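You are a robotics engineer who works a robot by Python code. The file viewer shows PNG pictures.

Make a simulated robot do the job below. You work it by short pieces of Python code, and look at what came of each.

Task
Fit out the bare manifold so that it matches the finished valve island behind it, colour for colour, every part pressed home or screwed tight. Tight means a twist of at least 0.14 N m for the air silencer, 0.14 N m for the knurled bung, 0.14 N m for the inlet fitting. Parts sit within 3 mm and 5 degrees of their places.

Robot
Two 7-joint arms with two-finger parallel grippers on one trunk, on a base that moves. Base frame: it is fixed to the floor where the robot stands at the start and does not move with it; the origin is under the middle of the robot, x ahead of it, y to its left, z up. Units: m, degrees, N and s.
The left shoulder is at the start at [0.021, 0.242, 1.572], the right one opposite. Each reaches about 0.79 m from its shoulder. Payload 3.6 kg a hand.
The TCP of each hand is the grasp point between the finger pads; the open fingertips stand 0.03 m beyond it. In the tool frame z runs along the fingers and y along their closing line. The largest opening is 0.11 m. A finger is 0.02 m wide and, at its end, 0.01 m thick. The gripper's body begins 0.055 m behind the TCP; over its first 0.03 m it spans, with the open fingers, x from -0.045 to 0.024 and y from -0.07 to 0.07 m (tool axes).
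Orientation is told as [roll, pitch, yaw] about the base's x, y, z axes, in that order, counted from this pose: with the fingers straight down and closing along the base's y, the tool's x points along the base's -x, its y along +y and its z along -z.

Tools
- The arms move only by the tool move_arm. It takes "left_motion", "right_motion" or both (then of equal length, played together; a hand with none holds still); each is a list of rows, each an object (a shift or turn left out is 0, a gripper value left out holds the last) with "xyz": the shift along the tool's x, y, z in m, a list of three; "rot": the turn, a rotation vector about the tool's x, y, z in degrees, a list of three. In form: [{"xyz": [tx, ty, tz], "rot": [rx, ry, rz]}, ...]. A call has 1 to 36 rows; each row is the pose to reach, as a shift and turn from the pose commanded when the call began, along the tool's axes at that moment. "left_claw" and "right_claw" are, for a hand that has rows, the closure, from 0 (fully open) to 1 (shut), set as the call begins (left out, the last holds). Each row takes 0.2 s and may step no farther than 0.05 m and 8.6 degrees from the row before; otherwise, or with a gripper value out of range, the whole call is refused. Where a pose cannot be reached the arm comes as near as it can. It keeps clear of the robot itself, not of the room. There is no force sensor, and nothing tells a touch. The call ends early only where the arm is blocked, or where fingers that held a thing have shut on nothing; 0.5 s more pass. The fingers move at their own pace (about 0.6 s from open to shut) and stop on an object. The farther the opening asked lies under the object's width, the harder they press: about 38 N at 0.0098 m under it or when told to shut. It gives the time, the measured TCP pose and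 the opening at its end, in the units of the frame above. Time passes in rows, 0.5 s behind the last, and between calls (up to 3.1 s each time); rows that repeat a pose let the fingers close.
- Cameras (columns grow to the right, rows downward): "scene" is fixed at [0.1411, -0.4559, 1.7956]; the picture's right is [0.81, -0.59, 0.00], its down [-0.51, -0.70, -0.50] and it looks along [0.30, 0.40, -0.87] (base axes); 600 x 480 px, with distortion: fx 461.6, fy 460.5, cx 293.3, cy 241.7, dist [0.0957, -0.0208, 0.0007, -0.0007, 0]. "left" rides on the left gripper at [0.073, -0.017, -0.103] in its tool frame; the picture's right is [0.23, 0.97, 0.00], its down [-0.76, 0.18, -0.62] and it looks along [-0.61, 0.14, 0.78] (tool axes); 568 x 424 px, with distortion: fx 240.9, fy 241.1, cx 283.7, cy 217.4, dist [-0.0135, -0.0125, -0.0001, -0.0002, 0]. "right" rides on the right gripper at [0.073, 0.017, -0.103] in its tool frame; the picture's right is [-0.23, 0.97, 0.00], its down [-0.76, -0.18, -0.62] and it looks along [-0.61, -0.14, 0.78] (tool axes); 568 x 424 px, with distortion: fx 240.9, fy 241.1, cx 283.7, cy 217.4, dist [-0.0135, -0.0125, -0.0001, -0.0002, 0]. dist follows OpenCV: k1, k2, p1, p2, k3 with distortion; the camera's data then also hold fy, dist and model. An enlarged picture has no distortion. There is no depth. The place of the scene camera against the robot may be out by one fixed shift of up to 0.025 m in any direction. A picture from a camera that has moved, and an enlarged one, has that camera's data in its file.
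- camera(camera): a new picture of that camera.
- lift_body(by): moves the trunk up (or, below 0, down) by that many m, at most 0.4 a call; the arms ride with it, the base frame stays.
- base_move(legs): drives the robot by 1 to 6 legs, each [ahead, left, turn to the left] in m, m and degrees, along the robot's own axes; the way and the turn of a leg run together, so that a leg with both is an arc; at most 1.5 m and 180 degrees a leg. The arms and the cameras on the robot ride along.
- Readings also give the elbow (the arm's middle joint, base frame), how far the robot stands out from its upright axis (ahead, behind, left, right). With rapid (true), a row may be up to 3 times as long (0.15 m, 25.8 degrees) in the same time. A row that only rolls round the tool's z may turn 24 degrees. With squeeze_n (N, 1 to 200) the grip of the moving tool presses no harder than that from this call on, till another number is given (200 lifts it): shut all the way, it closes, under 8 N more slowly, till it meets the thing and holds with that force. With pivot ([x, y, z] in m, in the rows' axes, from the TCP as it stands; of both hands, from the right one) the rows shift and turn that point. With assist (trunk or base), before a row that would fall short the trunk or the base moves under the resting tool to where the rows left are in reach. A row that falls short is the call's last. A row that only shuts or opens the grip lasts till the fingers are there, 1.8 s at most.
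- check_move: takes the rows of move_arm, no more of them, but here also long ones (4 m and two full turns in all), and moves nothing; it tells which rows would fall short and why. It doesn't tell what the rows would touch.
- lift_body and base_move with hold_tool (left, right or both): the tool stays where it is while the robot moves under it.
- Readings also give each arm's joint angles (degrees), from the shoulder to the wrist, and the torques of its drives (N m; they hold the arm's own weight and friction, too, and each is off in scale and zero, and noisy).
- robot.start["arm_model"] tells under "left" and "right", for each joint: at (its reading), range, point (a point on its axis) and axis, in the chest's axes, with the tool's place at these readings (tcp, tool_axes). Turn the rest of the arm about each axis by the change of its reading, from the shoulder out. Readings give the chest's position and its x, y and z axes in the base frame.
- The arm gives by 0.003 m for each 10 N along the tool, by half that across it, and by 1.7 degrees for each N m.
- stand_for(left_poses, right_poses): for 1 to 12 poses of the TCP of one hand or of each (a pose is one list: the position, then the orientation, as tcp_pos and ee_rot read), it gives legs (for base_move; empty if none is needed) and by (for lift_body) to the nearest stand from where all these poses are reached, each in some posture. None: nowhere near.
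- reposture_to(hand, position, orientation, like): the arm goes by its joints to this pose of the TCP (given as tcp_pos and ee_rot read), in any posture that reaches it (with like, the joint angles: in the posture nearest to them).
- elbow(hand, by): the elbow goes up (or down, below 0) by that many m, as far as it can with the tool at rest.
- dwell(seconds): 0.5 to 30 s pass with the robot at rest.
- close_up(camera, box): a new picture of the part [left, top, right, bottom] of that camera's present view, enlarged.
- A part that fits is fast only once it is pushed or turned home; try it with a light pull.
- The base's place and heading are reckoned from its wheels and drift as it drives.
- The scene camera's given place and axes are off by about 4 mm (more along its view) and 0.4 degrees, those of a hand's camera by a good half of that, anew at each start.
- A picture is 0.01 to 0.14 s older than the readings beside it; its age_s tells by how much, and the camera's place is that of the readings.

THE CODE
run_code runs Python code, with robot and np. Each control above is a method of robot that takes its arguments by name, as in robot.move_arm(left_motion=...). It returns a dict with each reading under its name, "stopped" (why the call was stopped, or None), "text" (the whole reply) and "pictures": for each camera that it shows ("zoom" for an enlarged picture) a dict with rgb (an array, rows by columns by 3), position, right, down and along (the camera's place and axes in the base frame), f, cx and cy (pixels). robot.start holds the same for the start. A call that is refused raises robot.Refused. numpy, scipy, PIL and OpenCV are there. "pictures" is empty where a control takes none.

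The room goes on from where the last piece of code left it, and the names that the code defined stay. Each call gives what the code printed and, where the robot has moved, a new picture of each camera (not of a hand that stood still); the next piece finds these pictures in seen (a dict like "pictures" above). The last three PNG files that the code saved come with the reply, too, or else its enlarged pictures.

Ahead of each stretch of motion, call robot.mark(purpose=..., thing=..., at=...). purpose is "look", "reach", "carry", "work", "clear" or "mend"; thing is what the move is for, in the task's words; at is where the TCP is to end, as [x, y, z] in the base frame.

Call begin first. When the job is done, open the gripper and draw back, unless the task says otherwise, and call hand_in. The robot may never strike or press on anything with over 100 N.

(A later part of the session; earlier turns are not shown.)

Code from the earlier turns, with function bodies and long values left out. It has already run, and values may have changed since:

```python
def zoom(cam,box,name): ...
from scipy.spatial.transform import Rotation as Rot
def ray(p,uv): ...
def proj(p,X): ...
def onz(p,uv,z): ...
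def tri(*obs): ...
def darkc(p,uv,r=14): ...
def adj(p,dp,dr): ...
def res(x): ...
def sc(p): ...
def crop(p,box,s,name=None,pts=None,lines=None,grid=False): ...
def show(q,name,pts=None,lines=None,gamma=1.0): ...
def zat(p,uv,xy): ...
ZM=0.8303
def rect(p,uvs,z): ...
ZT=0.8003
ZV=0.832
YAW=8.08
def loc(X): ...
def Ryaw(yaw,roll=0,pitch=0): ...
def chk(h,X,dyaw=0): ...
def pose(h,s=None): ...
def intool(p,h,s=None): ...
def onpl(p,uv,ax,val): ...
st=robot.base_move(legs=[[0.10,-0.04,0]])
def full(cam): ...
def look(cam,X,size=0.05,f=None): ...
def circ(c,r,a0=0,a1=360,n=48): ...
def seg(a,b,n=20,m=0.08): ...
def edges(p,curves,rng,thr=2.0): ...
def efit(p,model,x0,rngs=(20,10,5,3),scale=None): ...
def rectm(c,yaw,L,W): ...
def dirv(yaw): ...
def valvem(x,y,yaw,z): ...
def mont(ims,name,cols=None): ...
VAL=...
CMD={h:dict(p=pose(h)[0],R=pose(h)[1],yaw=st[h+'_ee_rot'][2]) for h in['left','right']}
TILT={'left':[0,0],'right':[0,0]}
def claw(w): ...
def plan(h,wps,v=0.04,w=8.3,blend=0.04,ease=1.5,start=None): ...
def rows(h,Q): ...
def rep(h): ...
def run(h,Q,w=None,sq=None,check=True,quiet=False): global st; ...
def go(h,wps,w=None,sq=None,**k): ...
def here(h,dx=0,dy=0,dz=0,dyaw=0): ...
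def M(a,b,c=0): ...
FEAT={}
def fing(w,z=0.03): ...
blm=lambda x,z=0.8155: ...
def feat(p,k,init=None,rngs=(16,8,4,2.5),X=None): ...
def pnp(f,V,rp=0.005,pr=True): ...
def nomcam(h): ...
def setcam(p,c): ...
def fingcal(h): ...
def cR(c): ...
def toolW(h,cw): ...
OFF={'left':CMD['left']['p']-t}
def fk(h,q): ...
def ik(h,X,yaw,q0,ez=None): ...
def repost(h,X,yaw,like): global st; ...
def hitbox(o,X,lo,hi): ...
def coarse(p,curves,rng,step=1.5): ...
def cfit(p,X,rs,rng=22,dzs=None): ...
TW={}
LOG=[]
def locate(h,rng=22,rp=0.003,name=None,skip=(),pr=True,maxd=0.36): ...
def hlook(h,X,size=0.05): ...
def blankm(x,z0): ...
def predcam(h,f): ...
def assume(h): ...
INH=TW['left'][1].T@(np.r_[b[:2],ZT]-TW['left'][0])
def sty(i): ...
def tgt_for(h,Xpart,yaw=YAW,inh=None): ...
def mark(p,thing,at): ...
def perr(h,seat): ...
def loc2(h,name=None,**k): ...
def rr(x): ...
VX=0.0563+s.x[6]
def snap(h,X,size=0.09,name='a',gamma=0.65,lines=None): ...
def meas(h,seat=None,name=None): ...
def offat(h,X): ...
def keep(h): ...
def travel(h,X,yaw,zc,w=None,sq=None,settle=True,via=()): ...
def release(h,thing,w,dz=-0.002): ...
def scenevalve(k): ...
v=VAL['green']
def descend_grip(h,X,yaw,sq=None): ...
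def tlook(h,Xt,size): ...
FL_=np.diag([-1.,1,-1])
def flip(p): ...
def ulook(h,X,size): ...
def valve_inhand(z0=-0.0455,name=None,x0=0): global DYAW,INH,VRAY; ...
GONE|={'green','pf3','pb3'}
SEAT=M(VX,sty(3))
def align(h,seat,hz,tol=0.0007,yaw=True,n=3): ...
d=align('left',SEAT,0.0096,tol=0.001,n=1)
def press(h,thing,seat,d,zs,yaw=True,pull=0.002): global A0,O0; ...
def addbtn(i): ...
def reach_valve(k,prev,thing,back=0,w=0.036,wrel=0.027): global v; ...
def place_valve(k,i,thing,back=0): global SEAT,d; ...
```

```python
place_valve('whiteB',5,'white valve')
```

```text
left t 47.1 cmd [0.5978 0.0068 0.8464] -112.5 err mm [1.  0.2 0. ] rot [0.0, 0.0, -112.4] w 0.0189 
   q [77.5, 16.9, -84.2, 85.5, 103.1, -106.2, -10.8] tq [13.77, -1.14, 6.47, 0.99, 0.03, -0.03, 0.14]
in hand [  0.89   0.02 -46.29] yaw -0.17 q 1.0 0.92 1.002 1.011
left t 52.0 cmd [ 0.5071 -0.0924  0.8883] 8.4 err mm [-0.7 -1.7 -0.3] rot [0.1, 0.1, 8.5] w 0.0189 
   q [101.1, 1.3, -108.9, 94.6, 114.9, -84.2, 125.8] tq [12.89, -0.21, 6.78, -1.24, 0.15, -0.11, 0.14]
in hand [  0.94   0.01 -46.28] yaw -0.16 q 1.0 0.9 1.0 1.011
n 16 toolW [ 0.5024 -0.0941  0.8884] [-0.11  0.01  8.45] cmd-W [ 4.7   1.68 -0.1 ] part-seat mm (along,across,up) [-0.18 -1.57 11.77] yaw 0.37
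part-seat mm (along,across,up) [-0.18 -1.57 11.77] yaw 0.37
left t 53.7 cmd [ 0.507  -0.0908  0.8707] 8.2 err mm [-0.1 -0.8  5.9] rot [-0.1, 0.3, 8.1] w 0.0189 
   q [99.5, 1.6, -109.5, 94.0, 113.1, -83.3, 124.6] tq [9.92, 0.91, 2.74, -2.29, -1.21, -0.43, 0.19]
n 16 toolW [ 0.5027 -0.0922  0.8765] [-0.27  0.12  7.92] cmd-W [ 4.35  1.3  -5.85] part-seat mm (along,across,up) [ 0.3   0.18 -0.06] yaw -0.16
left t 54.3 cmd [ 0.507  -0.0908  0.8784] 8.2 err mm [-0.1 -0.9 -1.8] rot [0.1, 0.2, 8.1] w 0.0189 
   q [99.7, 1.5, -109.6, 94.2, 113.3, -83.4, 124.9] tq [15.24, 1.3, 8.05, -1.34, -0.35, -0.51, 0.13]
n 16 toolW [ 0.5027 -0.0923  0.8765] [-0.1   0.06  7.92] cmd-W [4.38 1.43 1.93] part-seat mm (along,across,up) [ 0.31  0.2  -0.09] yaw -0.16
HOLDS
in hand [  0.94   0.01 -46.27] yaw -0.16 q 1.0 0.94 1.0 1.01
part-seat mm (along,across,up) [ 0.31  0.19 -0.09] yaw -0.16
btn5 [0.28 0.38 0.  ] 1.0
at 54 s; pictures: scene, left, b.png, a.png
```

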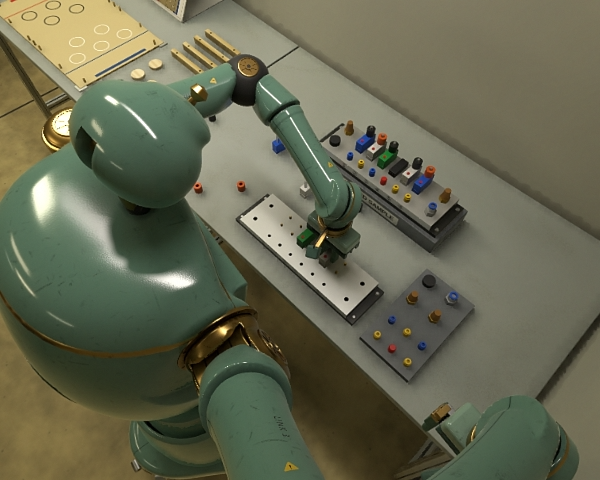

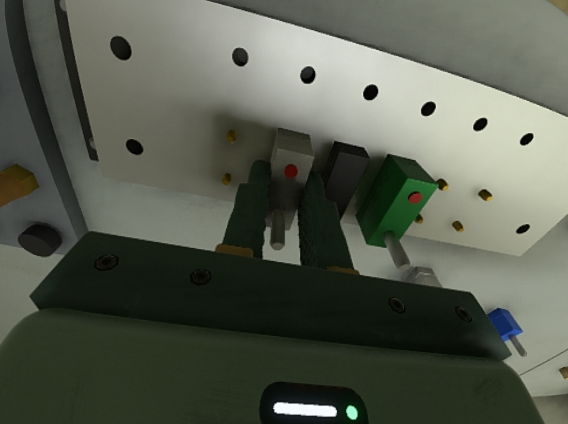

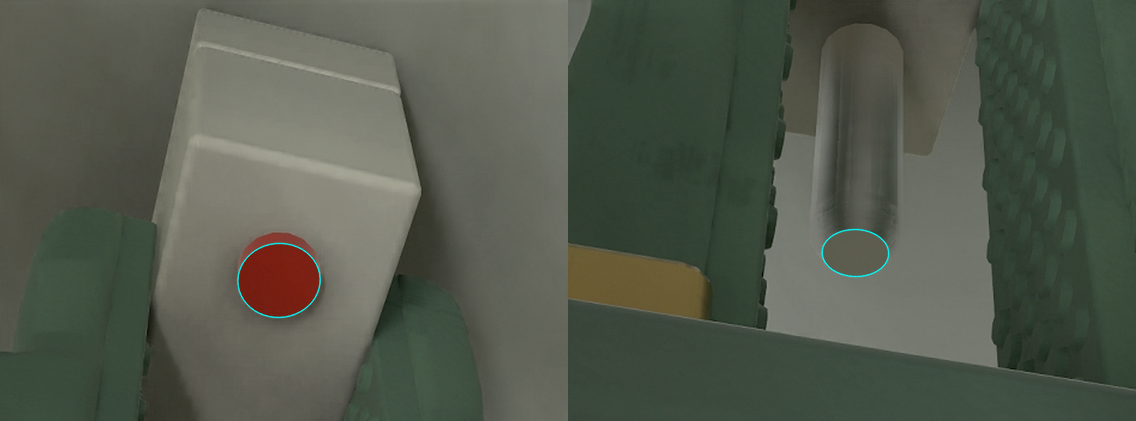

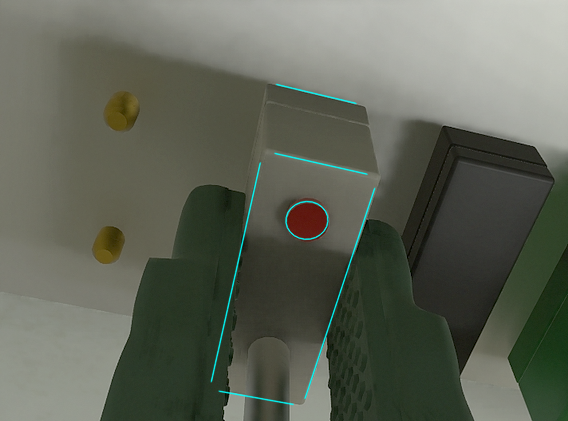

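```python
print(reach_valve('blueB','white valve','blue valve',back=-0.004,w=0.030,wrel=0.027))
```

```text
released 0.0267
left t 58.7 cmd [0.6414 0.2089 0.8725] 90.7 err mm [-0.4  0.1 -0.1] rot [0.3, 0.0, 90.7] w 0.03 
   q [105.7, 38.2, -120.6, 86.7, 118.8, -75.6, 157.3] tq [13.48, -0.69, 6.01, -1.57, -0.02, 0.04, 0.13]
locate left {'o1': 0.15, 'o2': 0.09, 'blueB': 0.11}
  toolW [0.6385 0.2073 0.8717] [ 0.31 -0.04 90.51] cmd-W [2.89 1.54 0.85] camread-W [2.16 2.05 0.39] dr [ 0.    0.04 -0.22]
True
at 59 s; pictures: scene, left, a.png
```

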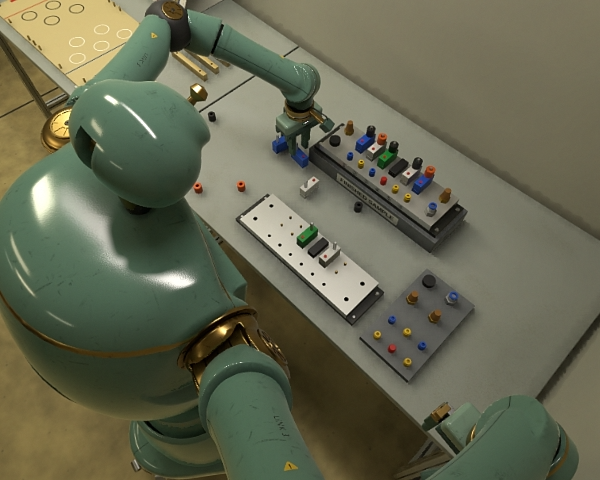

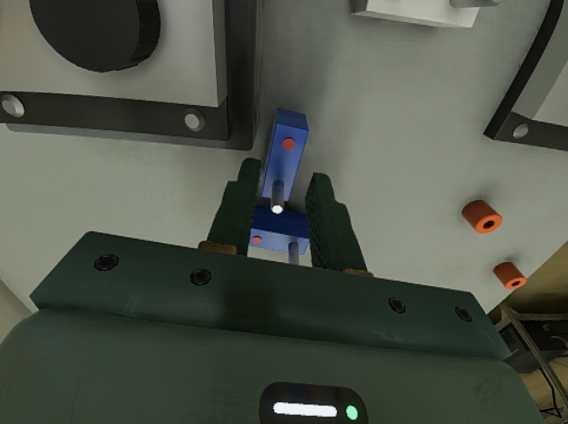

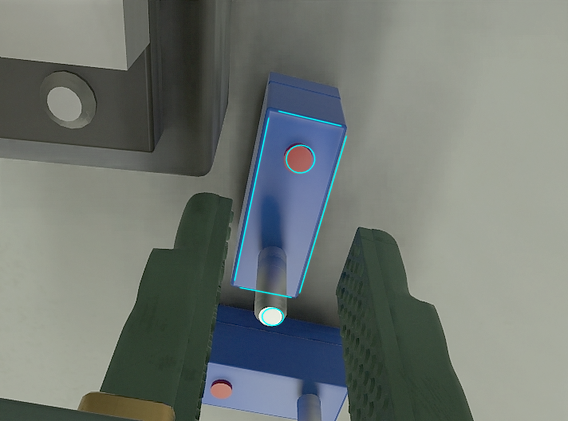

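```python
place_valve('blueB',6,'blue valve',back=-0.004)
```

```text
left t 60.4 cmd [0.6427 0.209  0.8456] 90.9 err mm [ 0.  -0.8  1.2] rot [0.3, 0.0, 90.7] w 0.0189 
   q [102.3, 37.2, -120.5, 84.4, 116.5, -73.0, 156.0] tq [14.39, -0.53, 6.24, -1.73, 0.13, -0.08, 0.13]
in hand [ -3.44   0.14 -45.87] yaw 0.36 q 1.0 1.0 1.008 1.02
left t 64.3 cmd [ 0.5164 -0.1263  0.8876] 7.9 err mm [ 1.1 -0.7  0.2] rot [0.2, -0.1, 8.1] w 0.0189 
   q [99.4, -4.7, -107.4, 85.3, 116.7, -86.5, 123.1] tq [12.31, 0.32, 6.45, -0.86, 0.05, 0.04, 0.18]
in hand [ -3.43   0.13 -45.91] yaw 0.3 q 1.0 0.96 1.006 1.016
n 12 toolW [ 0.5136 -0.1288  0.8877] [-0.01 -0.16  7.91] cmd-W [ 2.89  2.51 -0.11] part-seat mm (along,across,up) [ 1.77 -1.26 11.52] yaw -0.17
part-seat mm (along,across,up) [ 1.77 -1.26 11.52] yaw -0.17
left t 66.1 cmd [ 0.5145 -0.1253  0.8703] 7.8 err mm [ 0.2 -2.   4.3] rot [-0.3, -0.2, 8.2] w 0.0189 
   q [97.9, -4.5, -108.0, 85.3, 114.8, -85.2, 122.9] tq [7.11, -0.64, 2.47, 0.51, 0.36, 0.05, -0.03]
n 11 toolW [ 0.5118 -0.1272  0.8762] [-0.27 -0.15  8.  ] cmd-W [ 2.73  1.97 -5.83] part-seat mm (along,across,up) [ 0.22  0.29 -0.07] yaw -0.08
left t 66.7 cmd [ 0.5145 -0.1253  0.878 ] 7.8 err mm [ 0.2 -2.  -3.4] rot [-0.3, -0.2, 8.2] w 0.0189 
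   q [98.1, -4.4, -108.0, 85.8, 114.8, -85.2, 123.2] tq [13.33, -0.16, 6.83, 0.5, 0.97, -0.22, 0.05]
n 11 toolW [ 0.5118 -0.1272  0.8762] [-0.33 -0.12  7.92] cmd-W [2.72 1.95 1.89] part-seat mm (along,across,up) [ 0.2   0.28 -0.07] yaw -0.16
HOLDS
in hand [ -3.43   0.1  -45.9 ] yaw 0.25 q 1.0 0.98 1.006 1.015
part-seat mm (along,across,up) [ 0.2   0.25 -0.07] yaw -0.16
btn6 [0.08 0.4  0.  ] 1.0
at 67 s; pictures: scene, left, b.png, a.png
```

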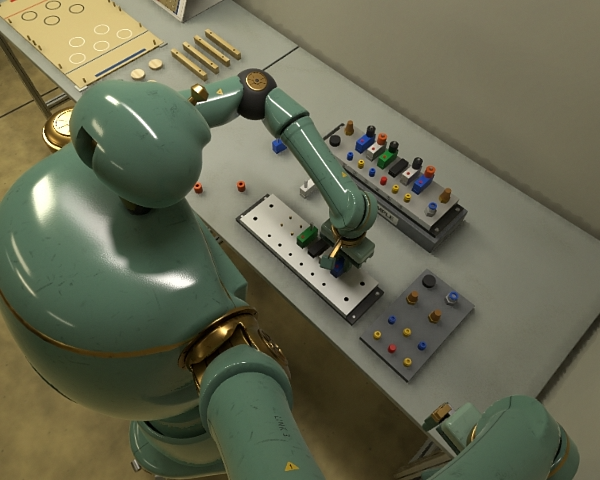

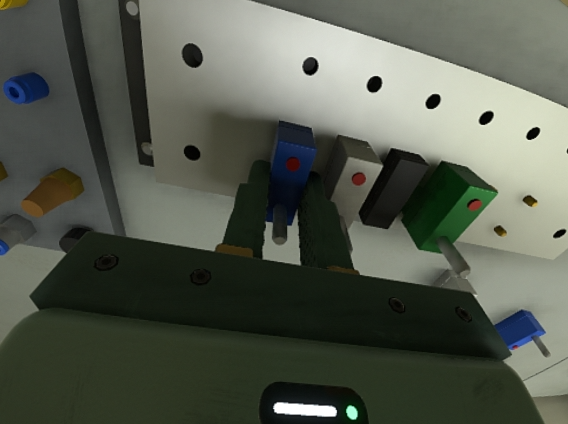

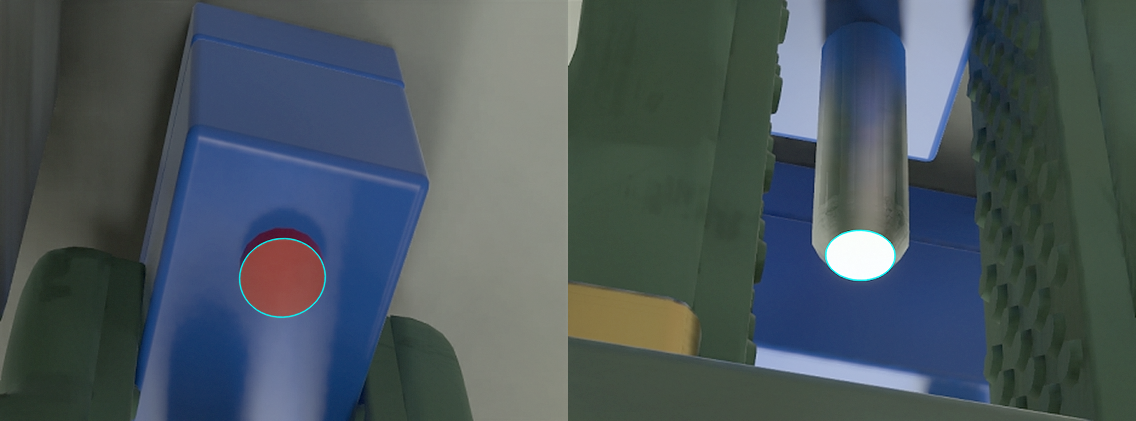

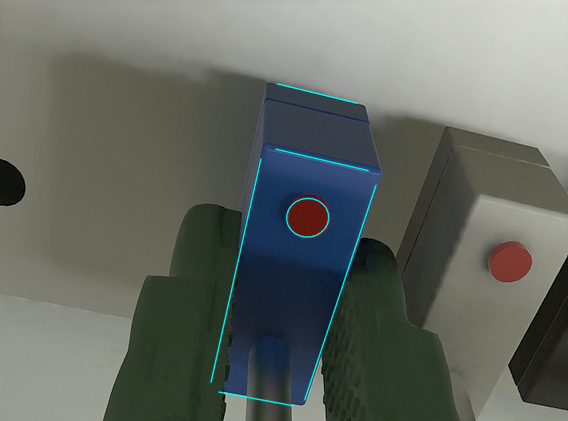

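```python
print(reach_valve('whiteA','blue valve','white valve',w=None,wrel=0.027))
```

```text
released 0.0268
left t 73.2 cmd [0.6012 0.1079 0.8728] -171.3 err mm [-1.2 -0.2 -0.4] rot [-0.1, -0.2, -171.2] w 0.0268 
   q [71.3, 31.9, -71.1, 96.3, 106.6, -117.6, -72.3] tq [12.6, 0.32, 6.14, 1.81, -0.06, 0.0, 0.19]
locate left {'k3': 0.24, 'whiteA': 0.23}
  toolW [0.5954 0.1074 0.8717] [  -0.01   -0.15 -171.38] cmd-W [5.78 0.52 1.17] camread-W [4.07 0.83 1.46] dr [-0.06 -0.01 -0.18]
True
at 73 s; pictures: scene, left, a.png
```

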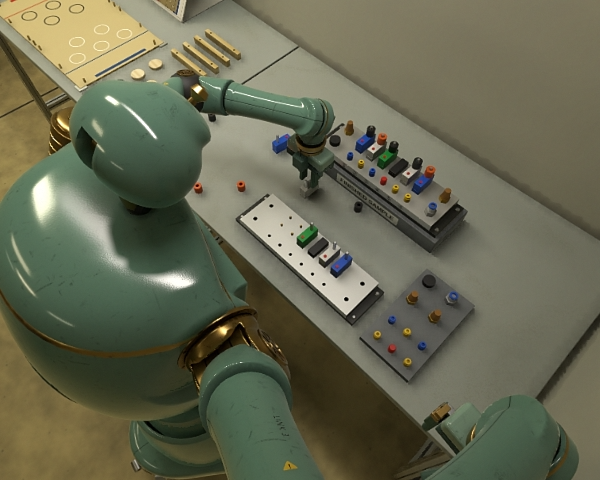

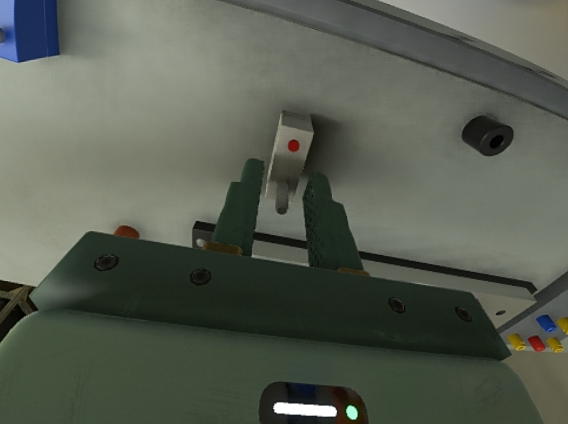

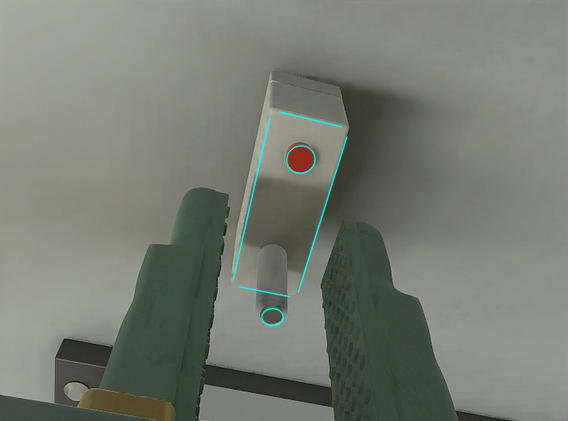

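```python
YL=0;YD=0
def travel(h,X,yaw,zc,w=None,sq=None,settle=True,via=()):
    o=offat(h,X);tg=np.array(X)+o;a=here(h);D=yaw-a[3]
    wp=([[a[0],a[1],a[2]+0.012,a[3]]] if YL else [])+([[a[0],a[1],zc,a[3]+YL*D]] if a[2]<zc-0.005 else [])+list(via)+[[tg[0],tg[1],zc,yaw-YD*D],[tg[0],tg[1],tg[2]+(0.004 if settle else 0),yaw]]
    Q=plan(h,wp,blend=0.028)
    if settle:Q=np.vstack([Q,[*tg[:2],tg[2]+0.0012,yaw],[*tg,yaw]])
    run(h,Q,w,sq);OFF[h]=o
YL=0.25;place_valve('whiteA',2,'white valve');YL=0
```

```text
left t 74.9 cmd [0.6041 0.107  0.846 ] -171.1 err mm [-0.4  1.6  1.1] rot [-0.1, -0.3, -171.2] w 0.0189 
   q [68.3, 30.7, -70.7, 93.0, 102.0, -114.6, -76.2] tq [12.54, 0.48, 6.12, 1.65, 0.04, 0.05, 0.13]
in hand [  1.9   -0.04 -46.41] yaw -0.11 q 1.0 0.94 1.0 1.002
left t 80.5 cmd [0.4902 0.0154 0.8891] 8.4 err mm [ 0.4 -1.3 -0.6] rot [0.1, 0.1, 8.2] w 0.0189 
   q [98.6, 22.2, -106.7, 114.4, 108.7, -89.5, 128.0] tq [12.05, 0.33, 6.35, 0.09, 0.03, 0.0, 0.16]
in hand [  1.97  -0.04 -46.4 ] yaw -0.15 q 1.0 0.92 1.0 1.006
n 12 toolW [0.4873 0.0141 0.8886] [0.17 0.13 8.09] cmd-W [2.84 1.31 0.56] part-seat mm (along,across,up) [ 1.05 -0.17 11.87] yaw 0.01
part-seat mm (along,across,up) [ 1.05 -0.17 11.87] yaw 0.01
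left t 82.2 cmd [0.4891 0.0154 0.8715] 8.5 err mm [ 1.4 -0.8  5.8] rot [-0.1, -0.2, 8.7] w 0.0189 
   q [97.0, 22.2, -107.3, 114.1, 106.1, -88.4, 128.1] tq [9.33, 0.54, 3.03, -1.22, -0.32, -0.43, 0.18]
n 11 toolW [0.4865 0.0145 0.8766] [-0.21 -0.17  8.42] cmd-W [ 2.64  0.92 -5.11] part-seat mm (along,across,up) [ 0.49  0.07 -0.12] yaw 0.34
left t 83.0 cmd [0.4891 0.0154 0.8791] 8.5 err mm [ 1.5 -0.7 -1.7] rot [-0.2, 0.1, 8.5] w 0.0189 
   q [97.1, 22.4, -107.3, 114.3, 106.2, -88.3, 127.9] tq [13.09, 1.13, 6.96, 0.02, 0.04, -0.72, 0.1]
n 11 toolW [0.4866 0.0146 0.8766] [-0.2   0.01  8.39] cmd-W [2.51 0.85 2.57] part-seat mm (along,across,up) [ 0.48  0.13 -0.12] yaw 0.31
HOLDS
in hand [  1.96  -0.05 -46.39] yaw -0.16 q 1.0 0.94 1.0 1.007
part-seat mm (along,across,up) [ 0.47  0.11 -0.11] yaw 0.31
btn2 [0.43 0.25 0.  ] 1.0
at 83 s; pictures: scene, left, b.png, a.png
```

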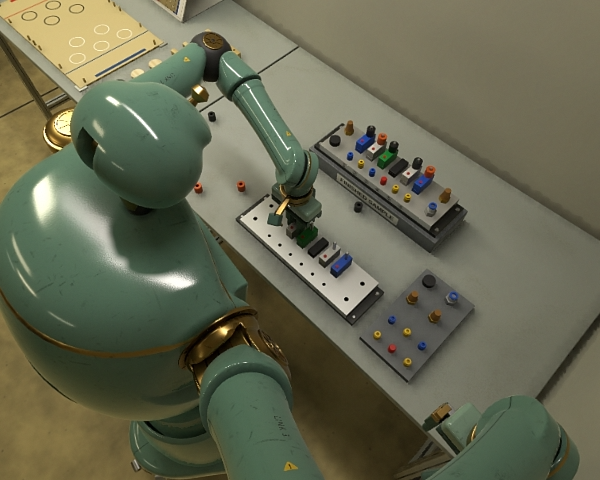

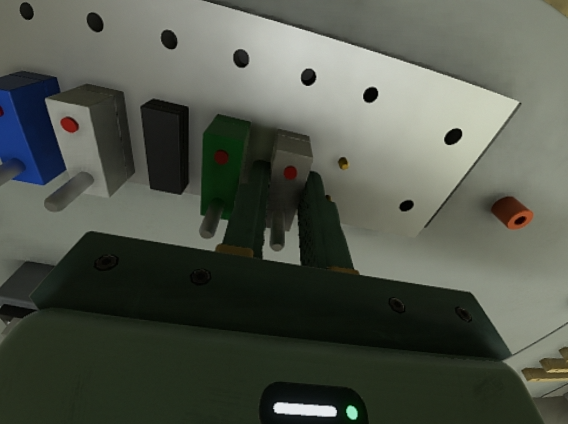

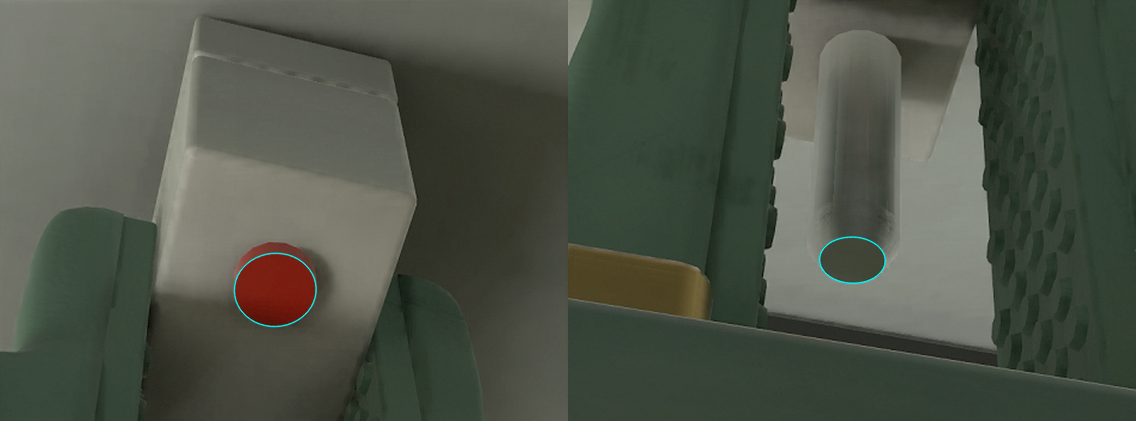

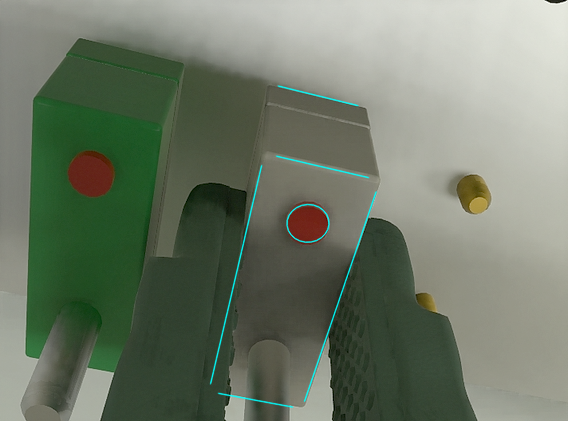

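```python
YD=0.2;print(reach_valve('blueA','white valve','blue valve',w=None,wrel=0.027));YD=0
```

```text
released 0.0266
Traceback (most recent call last):
  File "code50", line 1, in <module>
    YD=0.2;print(reach_valve('blueA','white valve','blue valve',w=None,wrel=0.027));YD=0
                 ~~~~~~~~~~~^^^^^^^^^^^^^^^^^^^^^^^^^^^^^^^^^^^^^^^^^^^^^^^^^^^^^^
  File "code44", line 10, in reach_valve
    travel('left',X,v[2],0.94,w=w)
    ~~~~~~^^^^^^^^^^^^^^^^^^^^^^^^
  File "code49", line 8, in travel
    run(h,Q,w,sq);OFF[h]=o
    ~~~^^^^^^^^^^
  File "code16", line 37, in run
    if 'every row is in reach' not in t:raise Exception(t)
                                        ^^^^^^^^^^^^^^^^^^
Exception: left hand would fall short: row 25, 26, 27, 28 (row 25: joint 3, 7 at its end (1 is at the shoulder); short by 0.003 m and 60.0 degrees; another posture of the arm reaches the last pose; with assist the robot looks for a place from which the rows are in reach)
at 84 s; pictures: scene, left
```

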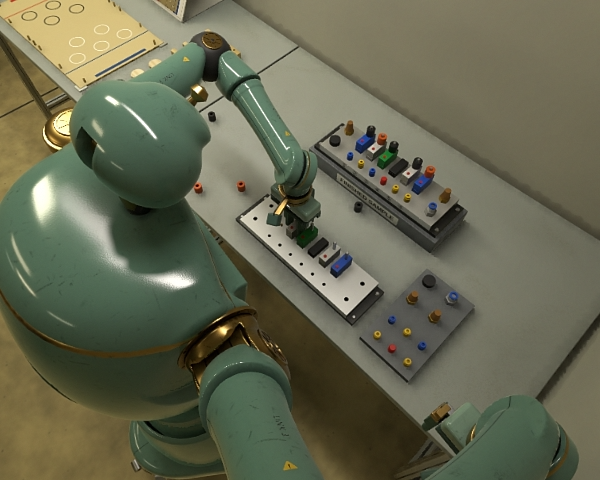

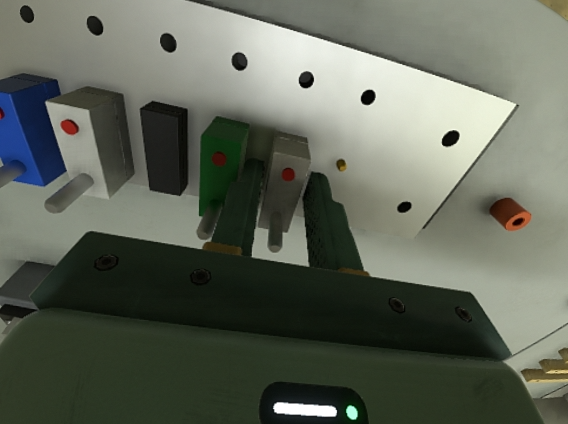

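```python
def rows(h,Q):
    c=CMD[h];out=[];prev=np.zeros(3)
    for q in Q:
        Rm=Rot.from_euler('xy',TILT[h],degrees=True).as_matrix()@Ryaw(q[3]);rv=Rot.from_matrix(c['R'].T@Rm).as_rotvec(degrees=True);n=np.linalg.norm(rv)
        if n>1e-6:
            alt=rv*(n-360)/n
            if np.linalg.norm(alt-prev)<np.linalg.norm(rv-prev):rv=alt
        prev=rv;out.append({'xyz':[float(k) for k in c['R'].T@(q[:3]-c['p'])],'rot':[float(k) for k in rv]})
    return out,Rm
YD=0.2;travel('left',np.array([v[0],v[1],0.872]),v[2],0.94);YD=0
loc2('left');snap('left',[v[0],v[1],ZV],0.11,lines=valvem(*v,ZV))
```

```text
left t 89.7 cmd [0.6315 0.2709 0.8728] -180.1 err mm [ 0.2 -0.3  0.8] rot [0.1, -0.2, 179.8] w 0.0266 
   q [71.9, 49.1, -69.1, 88.5, 107.4, -108.4, -109.2] tq [12.1, 2.76, 6.32, 1.16, -0.11, 0.07, 0.2]
locate left {'k2': 0.03, 'blueA': 0.03}
  toolW [0.6289 0.2695 0.8733] [  0.09  -0.19 179.72] cmd-W [ 2.62  1.4  -0.52] camread-W [ 0.52  0.82 -1.56] dr [-0.   -0.   -0.04]
at 90 s; pictures: scene, left, a.png
```

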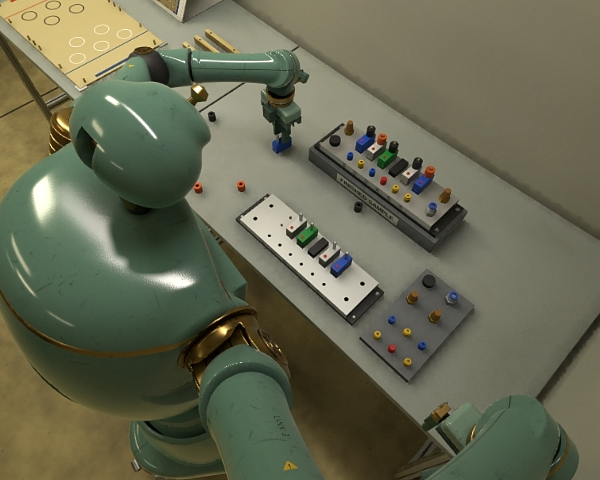

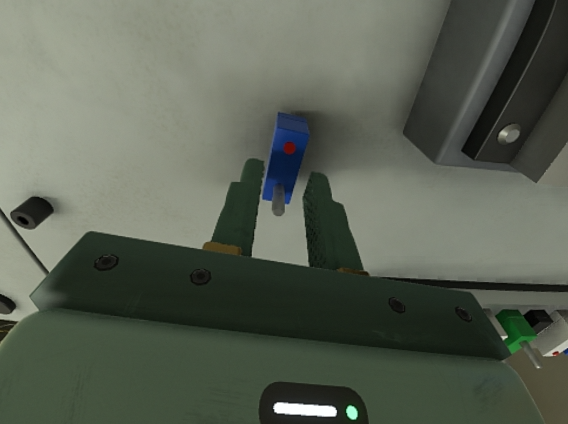

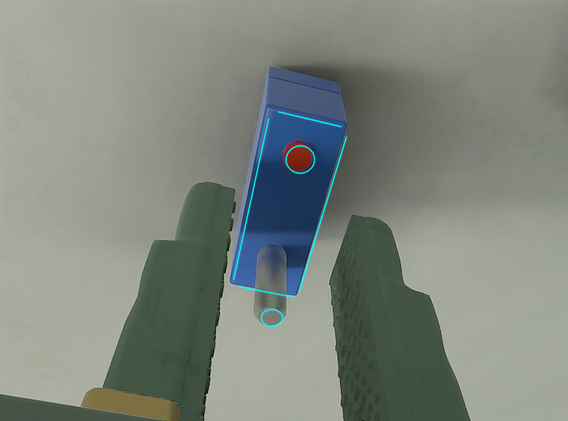

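```python
v[:2]+=[0.0004,0.0006];YL=0.25;place_valve('blueA',1,'blue valve');YL=0
```

```text
left t 91.3 cmd [0.6319 0.2715 0.8443] -180.0 err mm [1.2 1.3 0.3] rot [0.0, -0.1, 179.8] w 0.0191 
   q [68.8, 47.8, -68.7, 85.6, 103.2, -104.5, -112.6] tq [12.25, 2.85, 6.16, 1.35, 0.08, 0.08, 0.16]
in hand [  1.06   0.   -43.74] yaw 0.2 q 1.0 0.94 1.025 1.038
left t 97.3 cmd [0.4851 0.0512 0.8862] 8.1 err mm [-0.4 -0.3  0.6] rot [-0.1, 0.0, 8.0] w 0.0191 
   q [97.7, 29.4, -106.5, 119.5, 106.7, -90.1, 126.2] tq [11.43, -0.41, 6.18, 0.22, 0.05, -0.01, 0.16]
in hand [  1.15  -0.01 -43.74] yaw 0.11 q 1.0 0.92 1.028 1.038
n 11 toolW [0.4818 0.05   0.8869] [-0.14  0.07  7.8 ] cmd-W [ 3.3   1.28 -0.75] part-seat mm (along,across,up) [-0.15 -0.1  12.86] yaw -0.28
part-seat mm (along,across,up) [-0.15 -0.1  12.86] yaw -0.28
left t 98.9 cmd [0.4852 0.0513 0.8675] 8.3 err mm [-0.1 -1.1  6.7] rot [-0.3, -0.1, 8.3] w 0.0191 
   q [95.8, 29.2, -107.1, 118.5, 104.3, -89.2, 125.8] tq [7.43, 0.69, 2.42, -0.84, -0.33, -0.05, 0.17]
n 9 toolW [0.4822 0.0502 0.8739] [-0.26 -0.09  8.17] cmd-W [ 3.04  1.19 -6.42] part-seat mm (along,across,up) [ 0.39 -0.04 -0.13] yaw 0.09
left t 99.6 cmd [0.4852 0.0513 0.8752] 8.3 err mm [-0.1 -1.1 -1. ] rot [-0.2, -0.1, 8.3] w 0.0191 
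   q [96.1, 29.2, -107.2, 118.8, 104.3, -89.2, 126.2] tq [11.93, 0.68, 6.81, 0.46, 0.14, -0.16, 0.17]
n 9 toolW [0.4822 0.0501 0.8739] [-0.21 -0.11  8.19] cmd-W [3.04 1.22 1.28] part-seat mm (along,across,up) [ 0.4  -0.03 -0.15] yaw 0.11
HOLDS
in hand [  1.15  -0.01 -43.74] yaw 0.1 q 1.0 0.96 1.028 1.039
part-seat mm (along,across,up) [ 0.4  -0.04 -0.15] yaw 0.11
btn1 [0.25 0.05 0.  ] 1.0
at 100 s; pictures: scene, left, b.png, a.png
```

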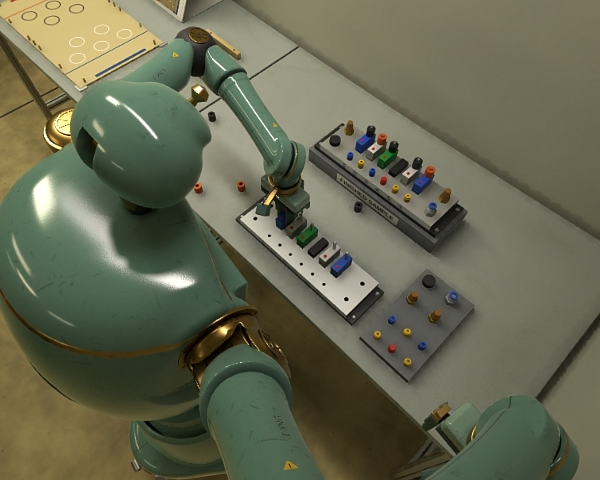

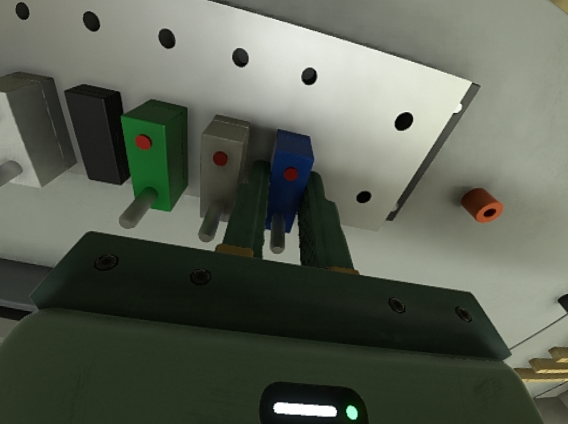

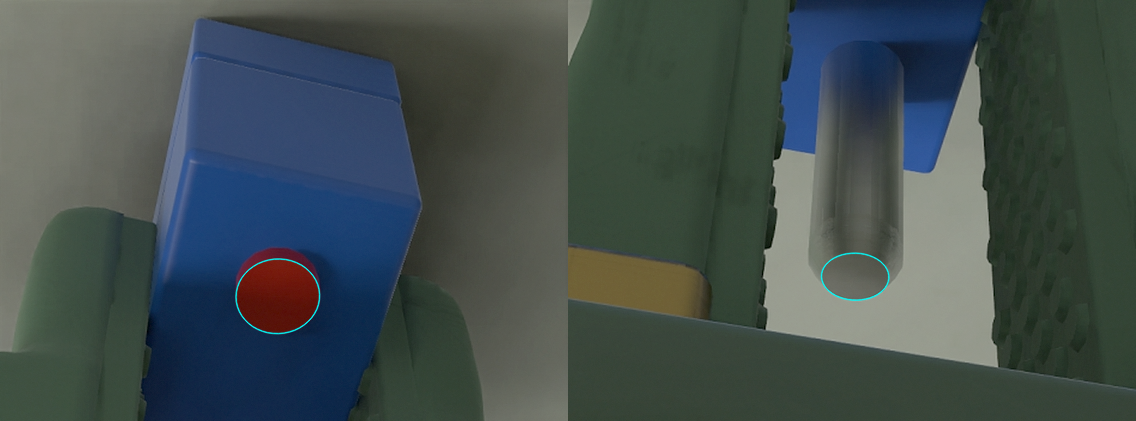

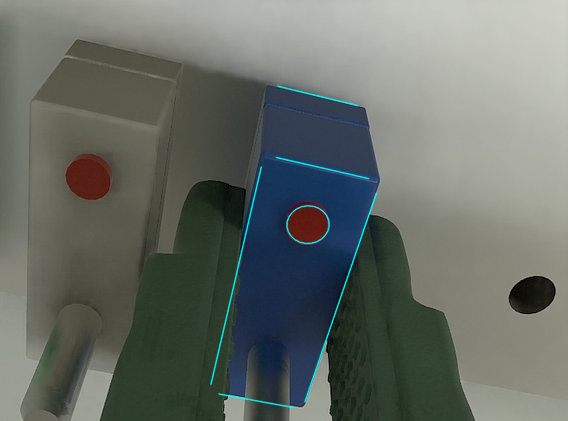

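```python
q0=np.array(st['left_joint angles'])
for z in[0.836,0.87,0.90,0.95]:
    q,c=ik('left',np.array([0.37,0.281,z]),-40,q0,None);print(z,q.round(),round(c,3))
STEM={}
for i in[1,2,3,5,6]:
    X=M(VX+0.0143+0.0003,sty(i)+0.0001,0.05853);STEM[i]=X
    if i<4:
        Xm,s_,q,ln=cfit(hlook('left',X,0.02),X,[0.00275],12);print(i,((Xm-X)*1e3).round(2),q,s_)
def reach_round(h,k,prev,thing,yaw,zh,zc,wrel,w=None,via=(),dx=0):
    X=FEAT[k][0].copy();X[2]=zh;X-=dx*dirv(yaw)
    if prev:release(h,prev,wrel)
    mark('reach',thing,X-[0,0,0.025]);travel(h,X,yaw,zc,w=w,via=via)
    loc2(h);snap(h,FEAT[k][0],0.08,lines=[circ(FEAT[k][0],r) for r in FEAT[k][1]]);return k in LOG[-1]['V']
YD=0.2;print(reach_round('left','o2','blue valve','orange coil',-40,0.862,0.935,0.028));YD=0
```

```text
0.836 [  88.   84. -117.  142.   81.  -81.   48.] 0.005
0.87 [ 125.   84. -147.  144.   90.  -83.   46.] 18.371
0.9 [ 133.   86. -147.  144.  102.  -90.   45.] 114.445
0.95 [ 148.   89. -147.  144.  120. -103.   47.] 285.763
1 [-0.12  0.07  0.  ] 0.92 1.0178501538019464
2 [0.12 0.19 0.  ] 0.92 1.0188083611149263
3 [ 0.03 -0.71  0.  ] 0.92 1.0191868292883182
released 0.028
left t 102.9 cmd [0.4634 0.2194 0.8625] -40.0 err mm [ 0.2 -1.6 -0.3] rot [0.2, 0.0, -40.0] w 0.028 
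   q [89.0, 63.3, -103.8, 129.8, 97.9, -90.5, 56.2] tq [8.42, 0.67, 5.44, 0.95, -0.04, 0.0, 0.19]
locate left {'FL': 0.0, 'o2': 0.02}
  toolW [0.4602 0.218  0.8628] [  0.22   0.04 -39.97] cmd-W [ 3.2   1.36 -0.31] camread-W [ 3.03  0.33 -0.57] dr [-0.01  0.    0.01]
True
at 103 s; pictures: scene, left, a.png
```

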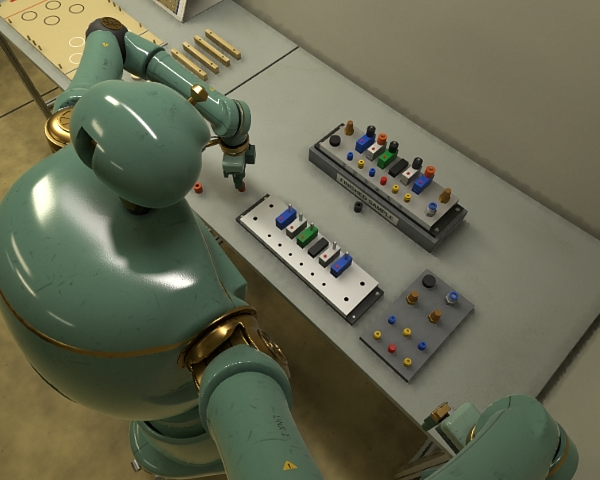

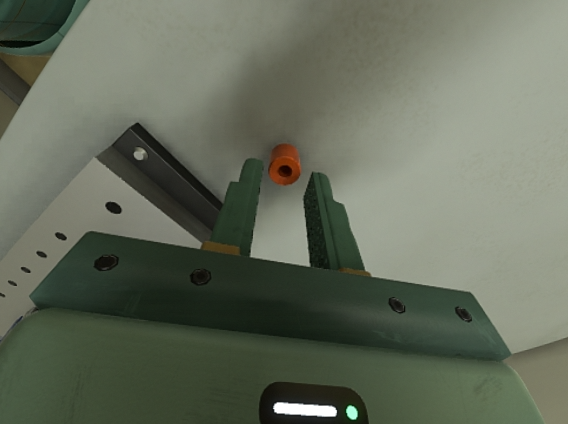

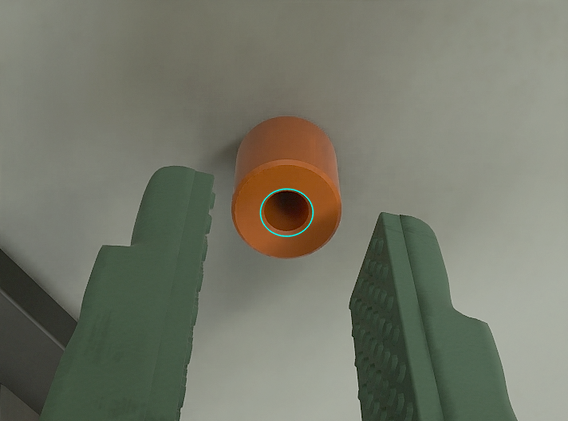

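```python
X=FEAT['o2'][0];p=hlook('left',X-[0,0,0.005],0.02)
def coilm(x,g,yaw=0):
    c=np.array(x[:3]);return [circ(c+[0,0,0.022],g[0]),circ(c+[0,0,0.022],g[1],yaw+120,yaw+240,24),circ(c+[0,0,0.0212],g[2],yaw-50,yaw+50,24),circ(c+[0,0,0.0008],g[3],yaw+125,yaw+235,24)]
xx,q=efit(p,lambda x:coilm([x[0],x[1],ZT],x[2:],-40),[X[0],X[1],0.005,0.0097,0.0105,0.0105],(4,3,2));print(xx*1e3,q);CG=xx[2:]
i1=show(p,None,lines=coilm([xx[0],xx[1],ZT],CG,-40))
keep('left');descend_grip('left',[X[0],X[1],ZT+0.036],-40);GONE.add('o2')
def round_inhand(h,model,z0,ztop,r0,name='b',rng=30,x0=0,zs=0.001):
    global INH,DYAW
    full(h);p=ulook(h,[x0,0,z0+ztop*0.6],0.02);c,s_,q0,ln=cfit(p,[x0,0,z0+ztop],r0,rng)
    x,q=efit(p,model,[c[0],c[1],z0],(4,3,2));INH=FL_@x;DYAW=0
    print('in hand',(x*1e3).round(2),'q',q0,q,'at z0',(c[:2]*1e3).round(2),round(s_,3));return show(p,name,lines=model(x),gamma=0.6)
i2=round_inhand('left',lambda x:coilm(x,CG),-0.036,0.022,[0.005],None);mont([i1,i2],'b')
```

```text
[460.4137 218.2166   4.9829   9.8181  10.4381  10.6143] 0.94
left t 104.6 cmd [0.4636 0.2196 0.836 ] -40.0 err mm [ 1.2 -1.   0.1] rot [0.2, 0.0, -40.0] w 0.0192 
   q [85.1, 62.2, -104.4, 127.1, 93.1, -87.2, 54.7] tq [8.45, 1.14, 5.43, 1.1, -0.01, -0.01, 0.14]
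in hand [ -0.12   0.02 -36.62] q 0.77 0.88 at z0 [-0.49 -0.06] 0.995
at 105 s; pictures: scene, left, b.png
```

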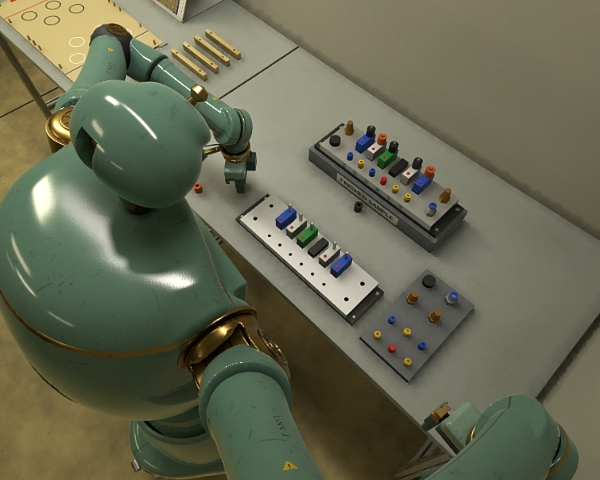

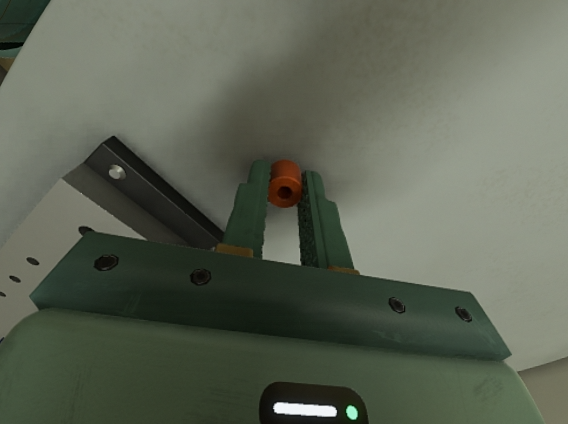

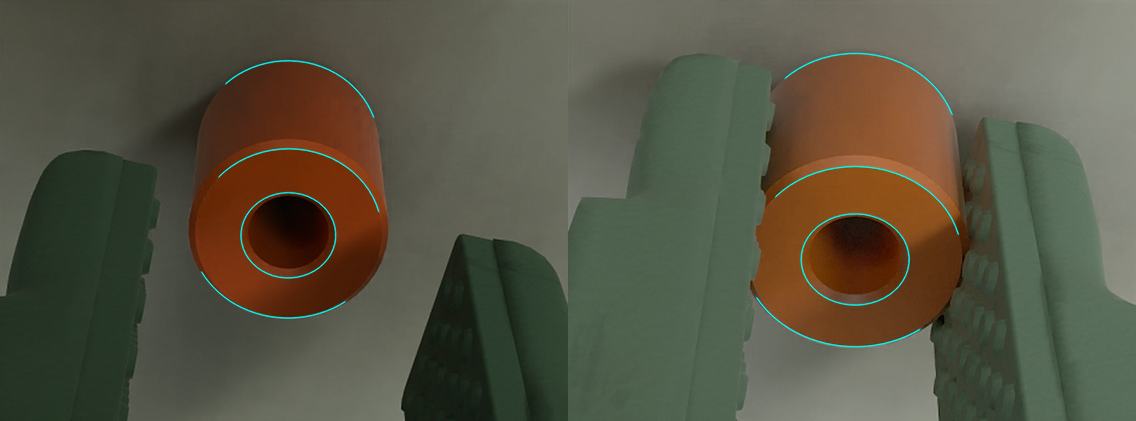

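```python
for i in[1,2,3,5,6]:STEM[i]=M(VX+0.0141,sty(i)+{1:0.0001,2:0.0003,3:-0.0002,5:0.0001,6:0.0002}[i],0.059)
def coil_over(i,thing,yaw=-40,via=()):
    global SEAT,d
    SEAT=STEM[i]-[0,0,0.027];X=SEAT-Ryaw(yaw)@INH;mark('carry',thing,X)
    travel('left',X+[0,0,0.031],yaw,0.965,via=via)
    i1=round_inhand('left',lambda x:coilm(x,CG),-INH[2],0.022,[0.005],None,x0=-INH[0]);d=meas('left',SEAT);keep('left')
    mont([i1,show(hlook('left',STEM[i],0.1),None,lines=[circ(s,0.00275) for s in STEM.values()]+[circ(SEAT,0.004)],gamma=0.65)],'a')
coil_over(6,'orange coil')
```

```text
left t 108.2 cmd [ 0.5253 -0.1235  0.9298] -40.0 err mm [-1.9 -0.3 -1.1] rot [0.0, 0.0, -40.0] w 0.0192 
   q [98.8, -2.0, -98.8, 86.7, 119.8, -97.5, 78.5] tq [12.73, 0.14, 6.7, -0.78, 0.11, -0.01, 0.13]
in hand [ -0.33  -0.05 -36.15] q 0.81 0.88 at z0 [0.12 0.01] 0.973
n 7 toolW [ 0.5206 -0.1242  0.9288] [ -0.27   0.06 -40.14] cmd-W [4.73 0.7  1.06] part-seat mm (along,across,up) [-1.86  2.03 30.3 ] yaw -48.22
at 108 s; pictures: scene, left, a.png
```

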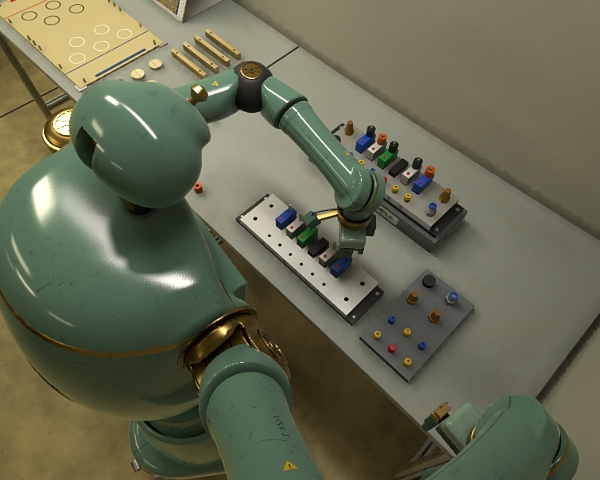

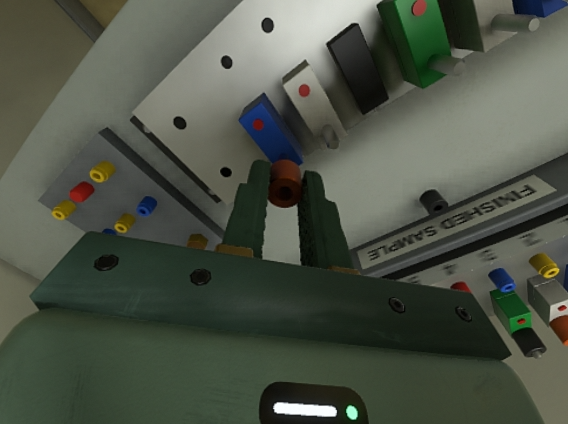

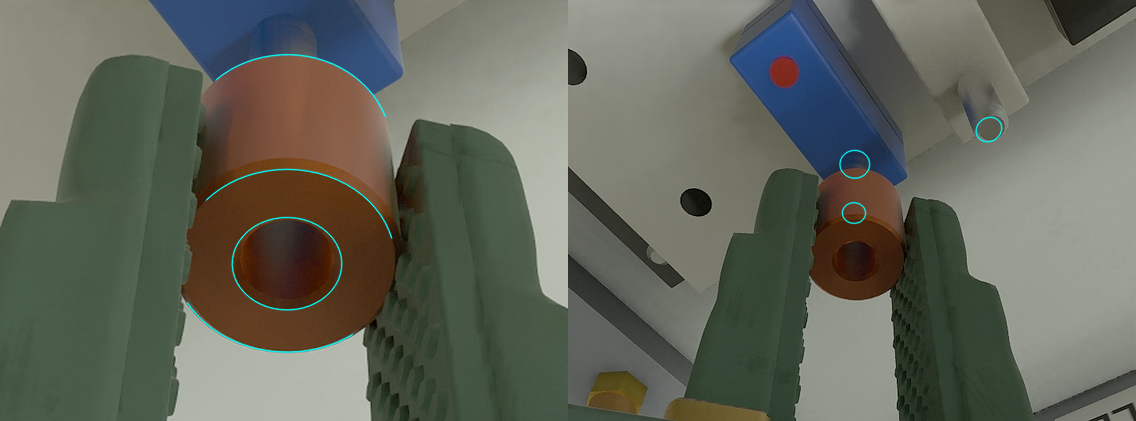

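```python
def start_on(h,thing,seat,d,zs):
    a=here(h,-d[0],-d[1],-d[2]);mark('work',thing,a);run(h,[a+[0,0,z,0] for z in zs],quiet=True);d=meas(h,seat)
    assert d[2]<zs[-1]+0.0025 and len(LOG[-1]['V'])>=3,'caught'
    return d
def coil_on(i,thing):
    d1=start_on('left',thing,SEAT,d,[0.0298,0.0285,0.026,0.023,0.019])
    ok=press('left',thing,SEAT,d1*[0.5,0.5,1],[0.015,0.009,0.003,-0.002,-0.0058],yaw=False)
    i1=round_inhand('left',lambda x:coilm(x,CG)[1:],-INH[2],0.022,[0.0098],None,x0=-INH[0],rng=8);perr('left',SEAT)
    mont([i1,show(hlook('left',STEM[i],0.1),None,lines=[circ(s,0.00275) for s in STEM.values()],gamma=0.65)],'a');return ok
print(coil_on(6,'orange coil'))
```

```text
n 7 toolW [ 0.5232 -0.1259  0.9187] [ -0.36   0.18 -40.2 ] cmd-W [ 4.22  0.65 -0.16] part-seat mm (along,across,up) [ 0.42 -0.01 20.23] yaw -48.28
left t 110.7 cmd [ 0.5272 -0.1253  0.8925] -40.0 err mm [0.5 0.1 5.4] rot [0.0, 0.1, -39.9] w 0.0192 
   q [95.0, -3.0, -100.3, 84.1, 115.6, -95.3, 76.5] tq [7.91, -0.89, 2.95, -1.0, -0.36, 0.25, 0.14]
n 7 toolW [ 0.5228 -0.126   0.8981] [ -0.2    0.01 -40.15] cmd-W [ 4.38  0.73 -5.62] part-seat mm (along,across,up) [ 0.18 -0.07 -0.34] yaw -48.23
left t 111.5 cmd [ 0.5272 -0.1253  0.9   ] -40.0 err mm [-0.3 -0.3  1.9] rot [-0.1, 0.2, -39.9] w 0.0192 
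   q [95.3, -3.0, -100.2, 84.1, 116.2, -95.5, 76.5] tq [13.5, -0.48, 6.93, -1.26, -0.73, -0.06, 0.16]
n 7 toolW [ 0.5233 -0.1266  0.9002] [ -0.29   0.18 -40.15] cmd-W [ 3.97  1.31 -0.29] part-seat mm (along,across,up) [ 0.4  -0.66  1.78] yaw -48.23
CAME UP
in hand [ -0.26  -0.03 -36.28] q 0.79 0.99 at z0 [-0.33 -0.01] 1.002
part-seat mm (along,across,up) [ 0.46 -0.7   1.65] yaw -48.23
False
at 111 s; pictures: scene, left, a.png
```

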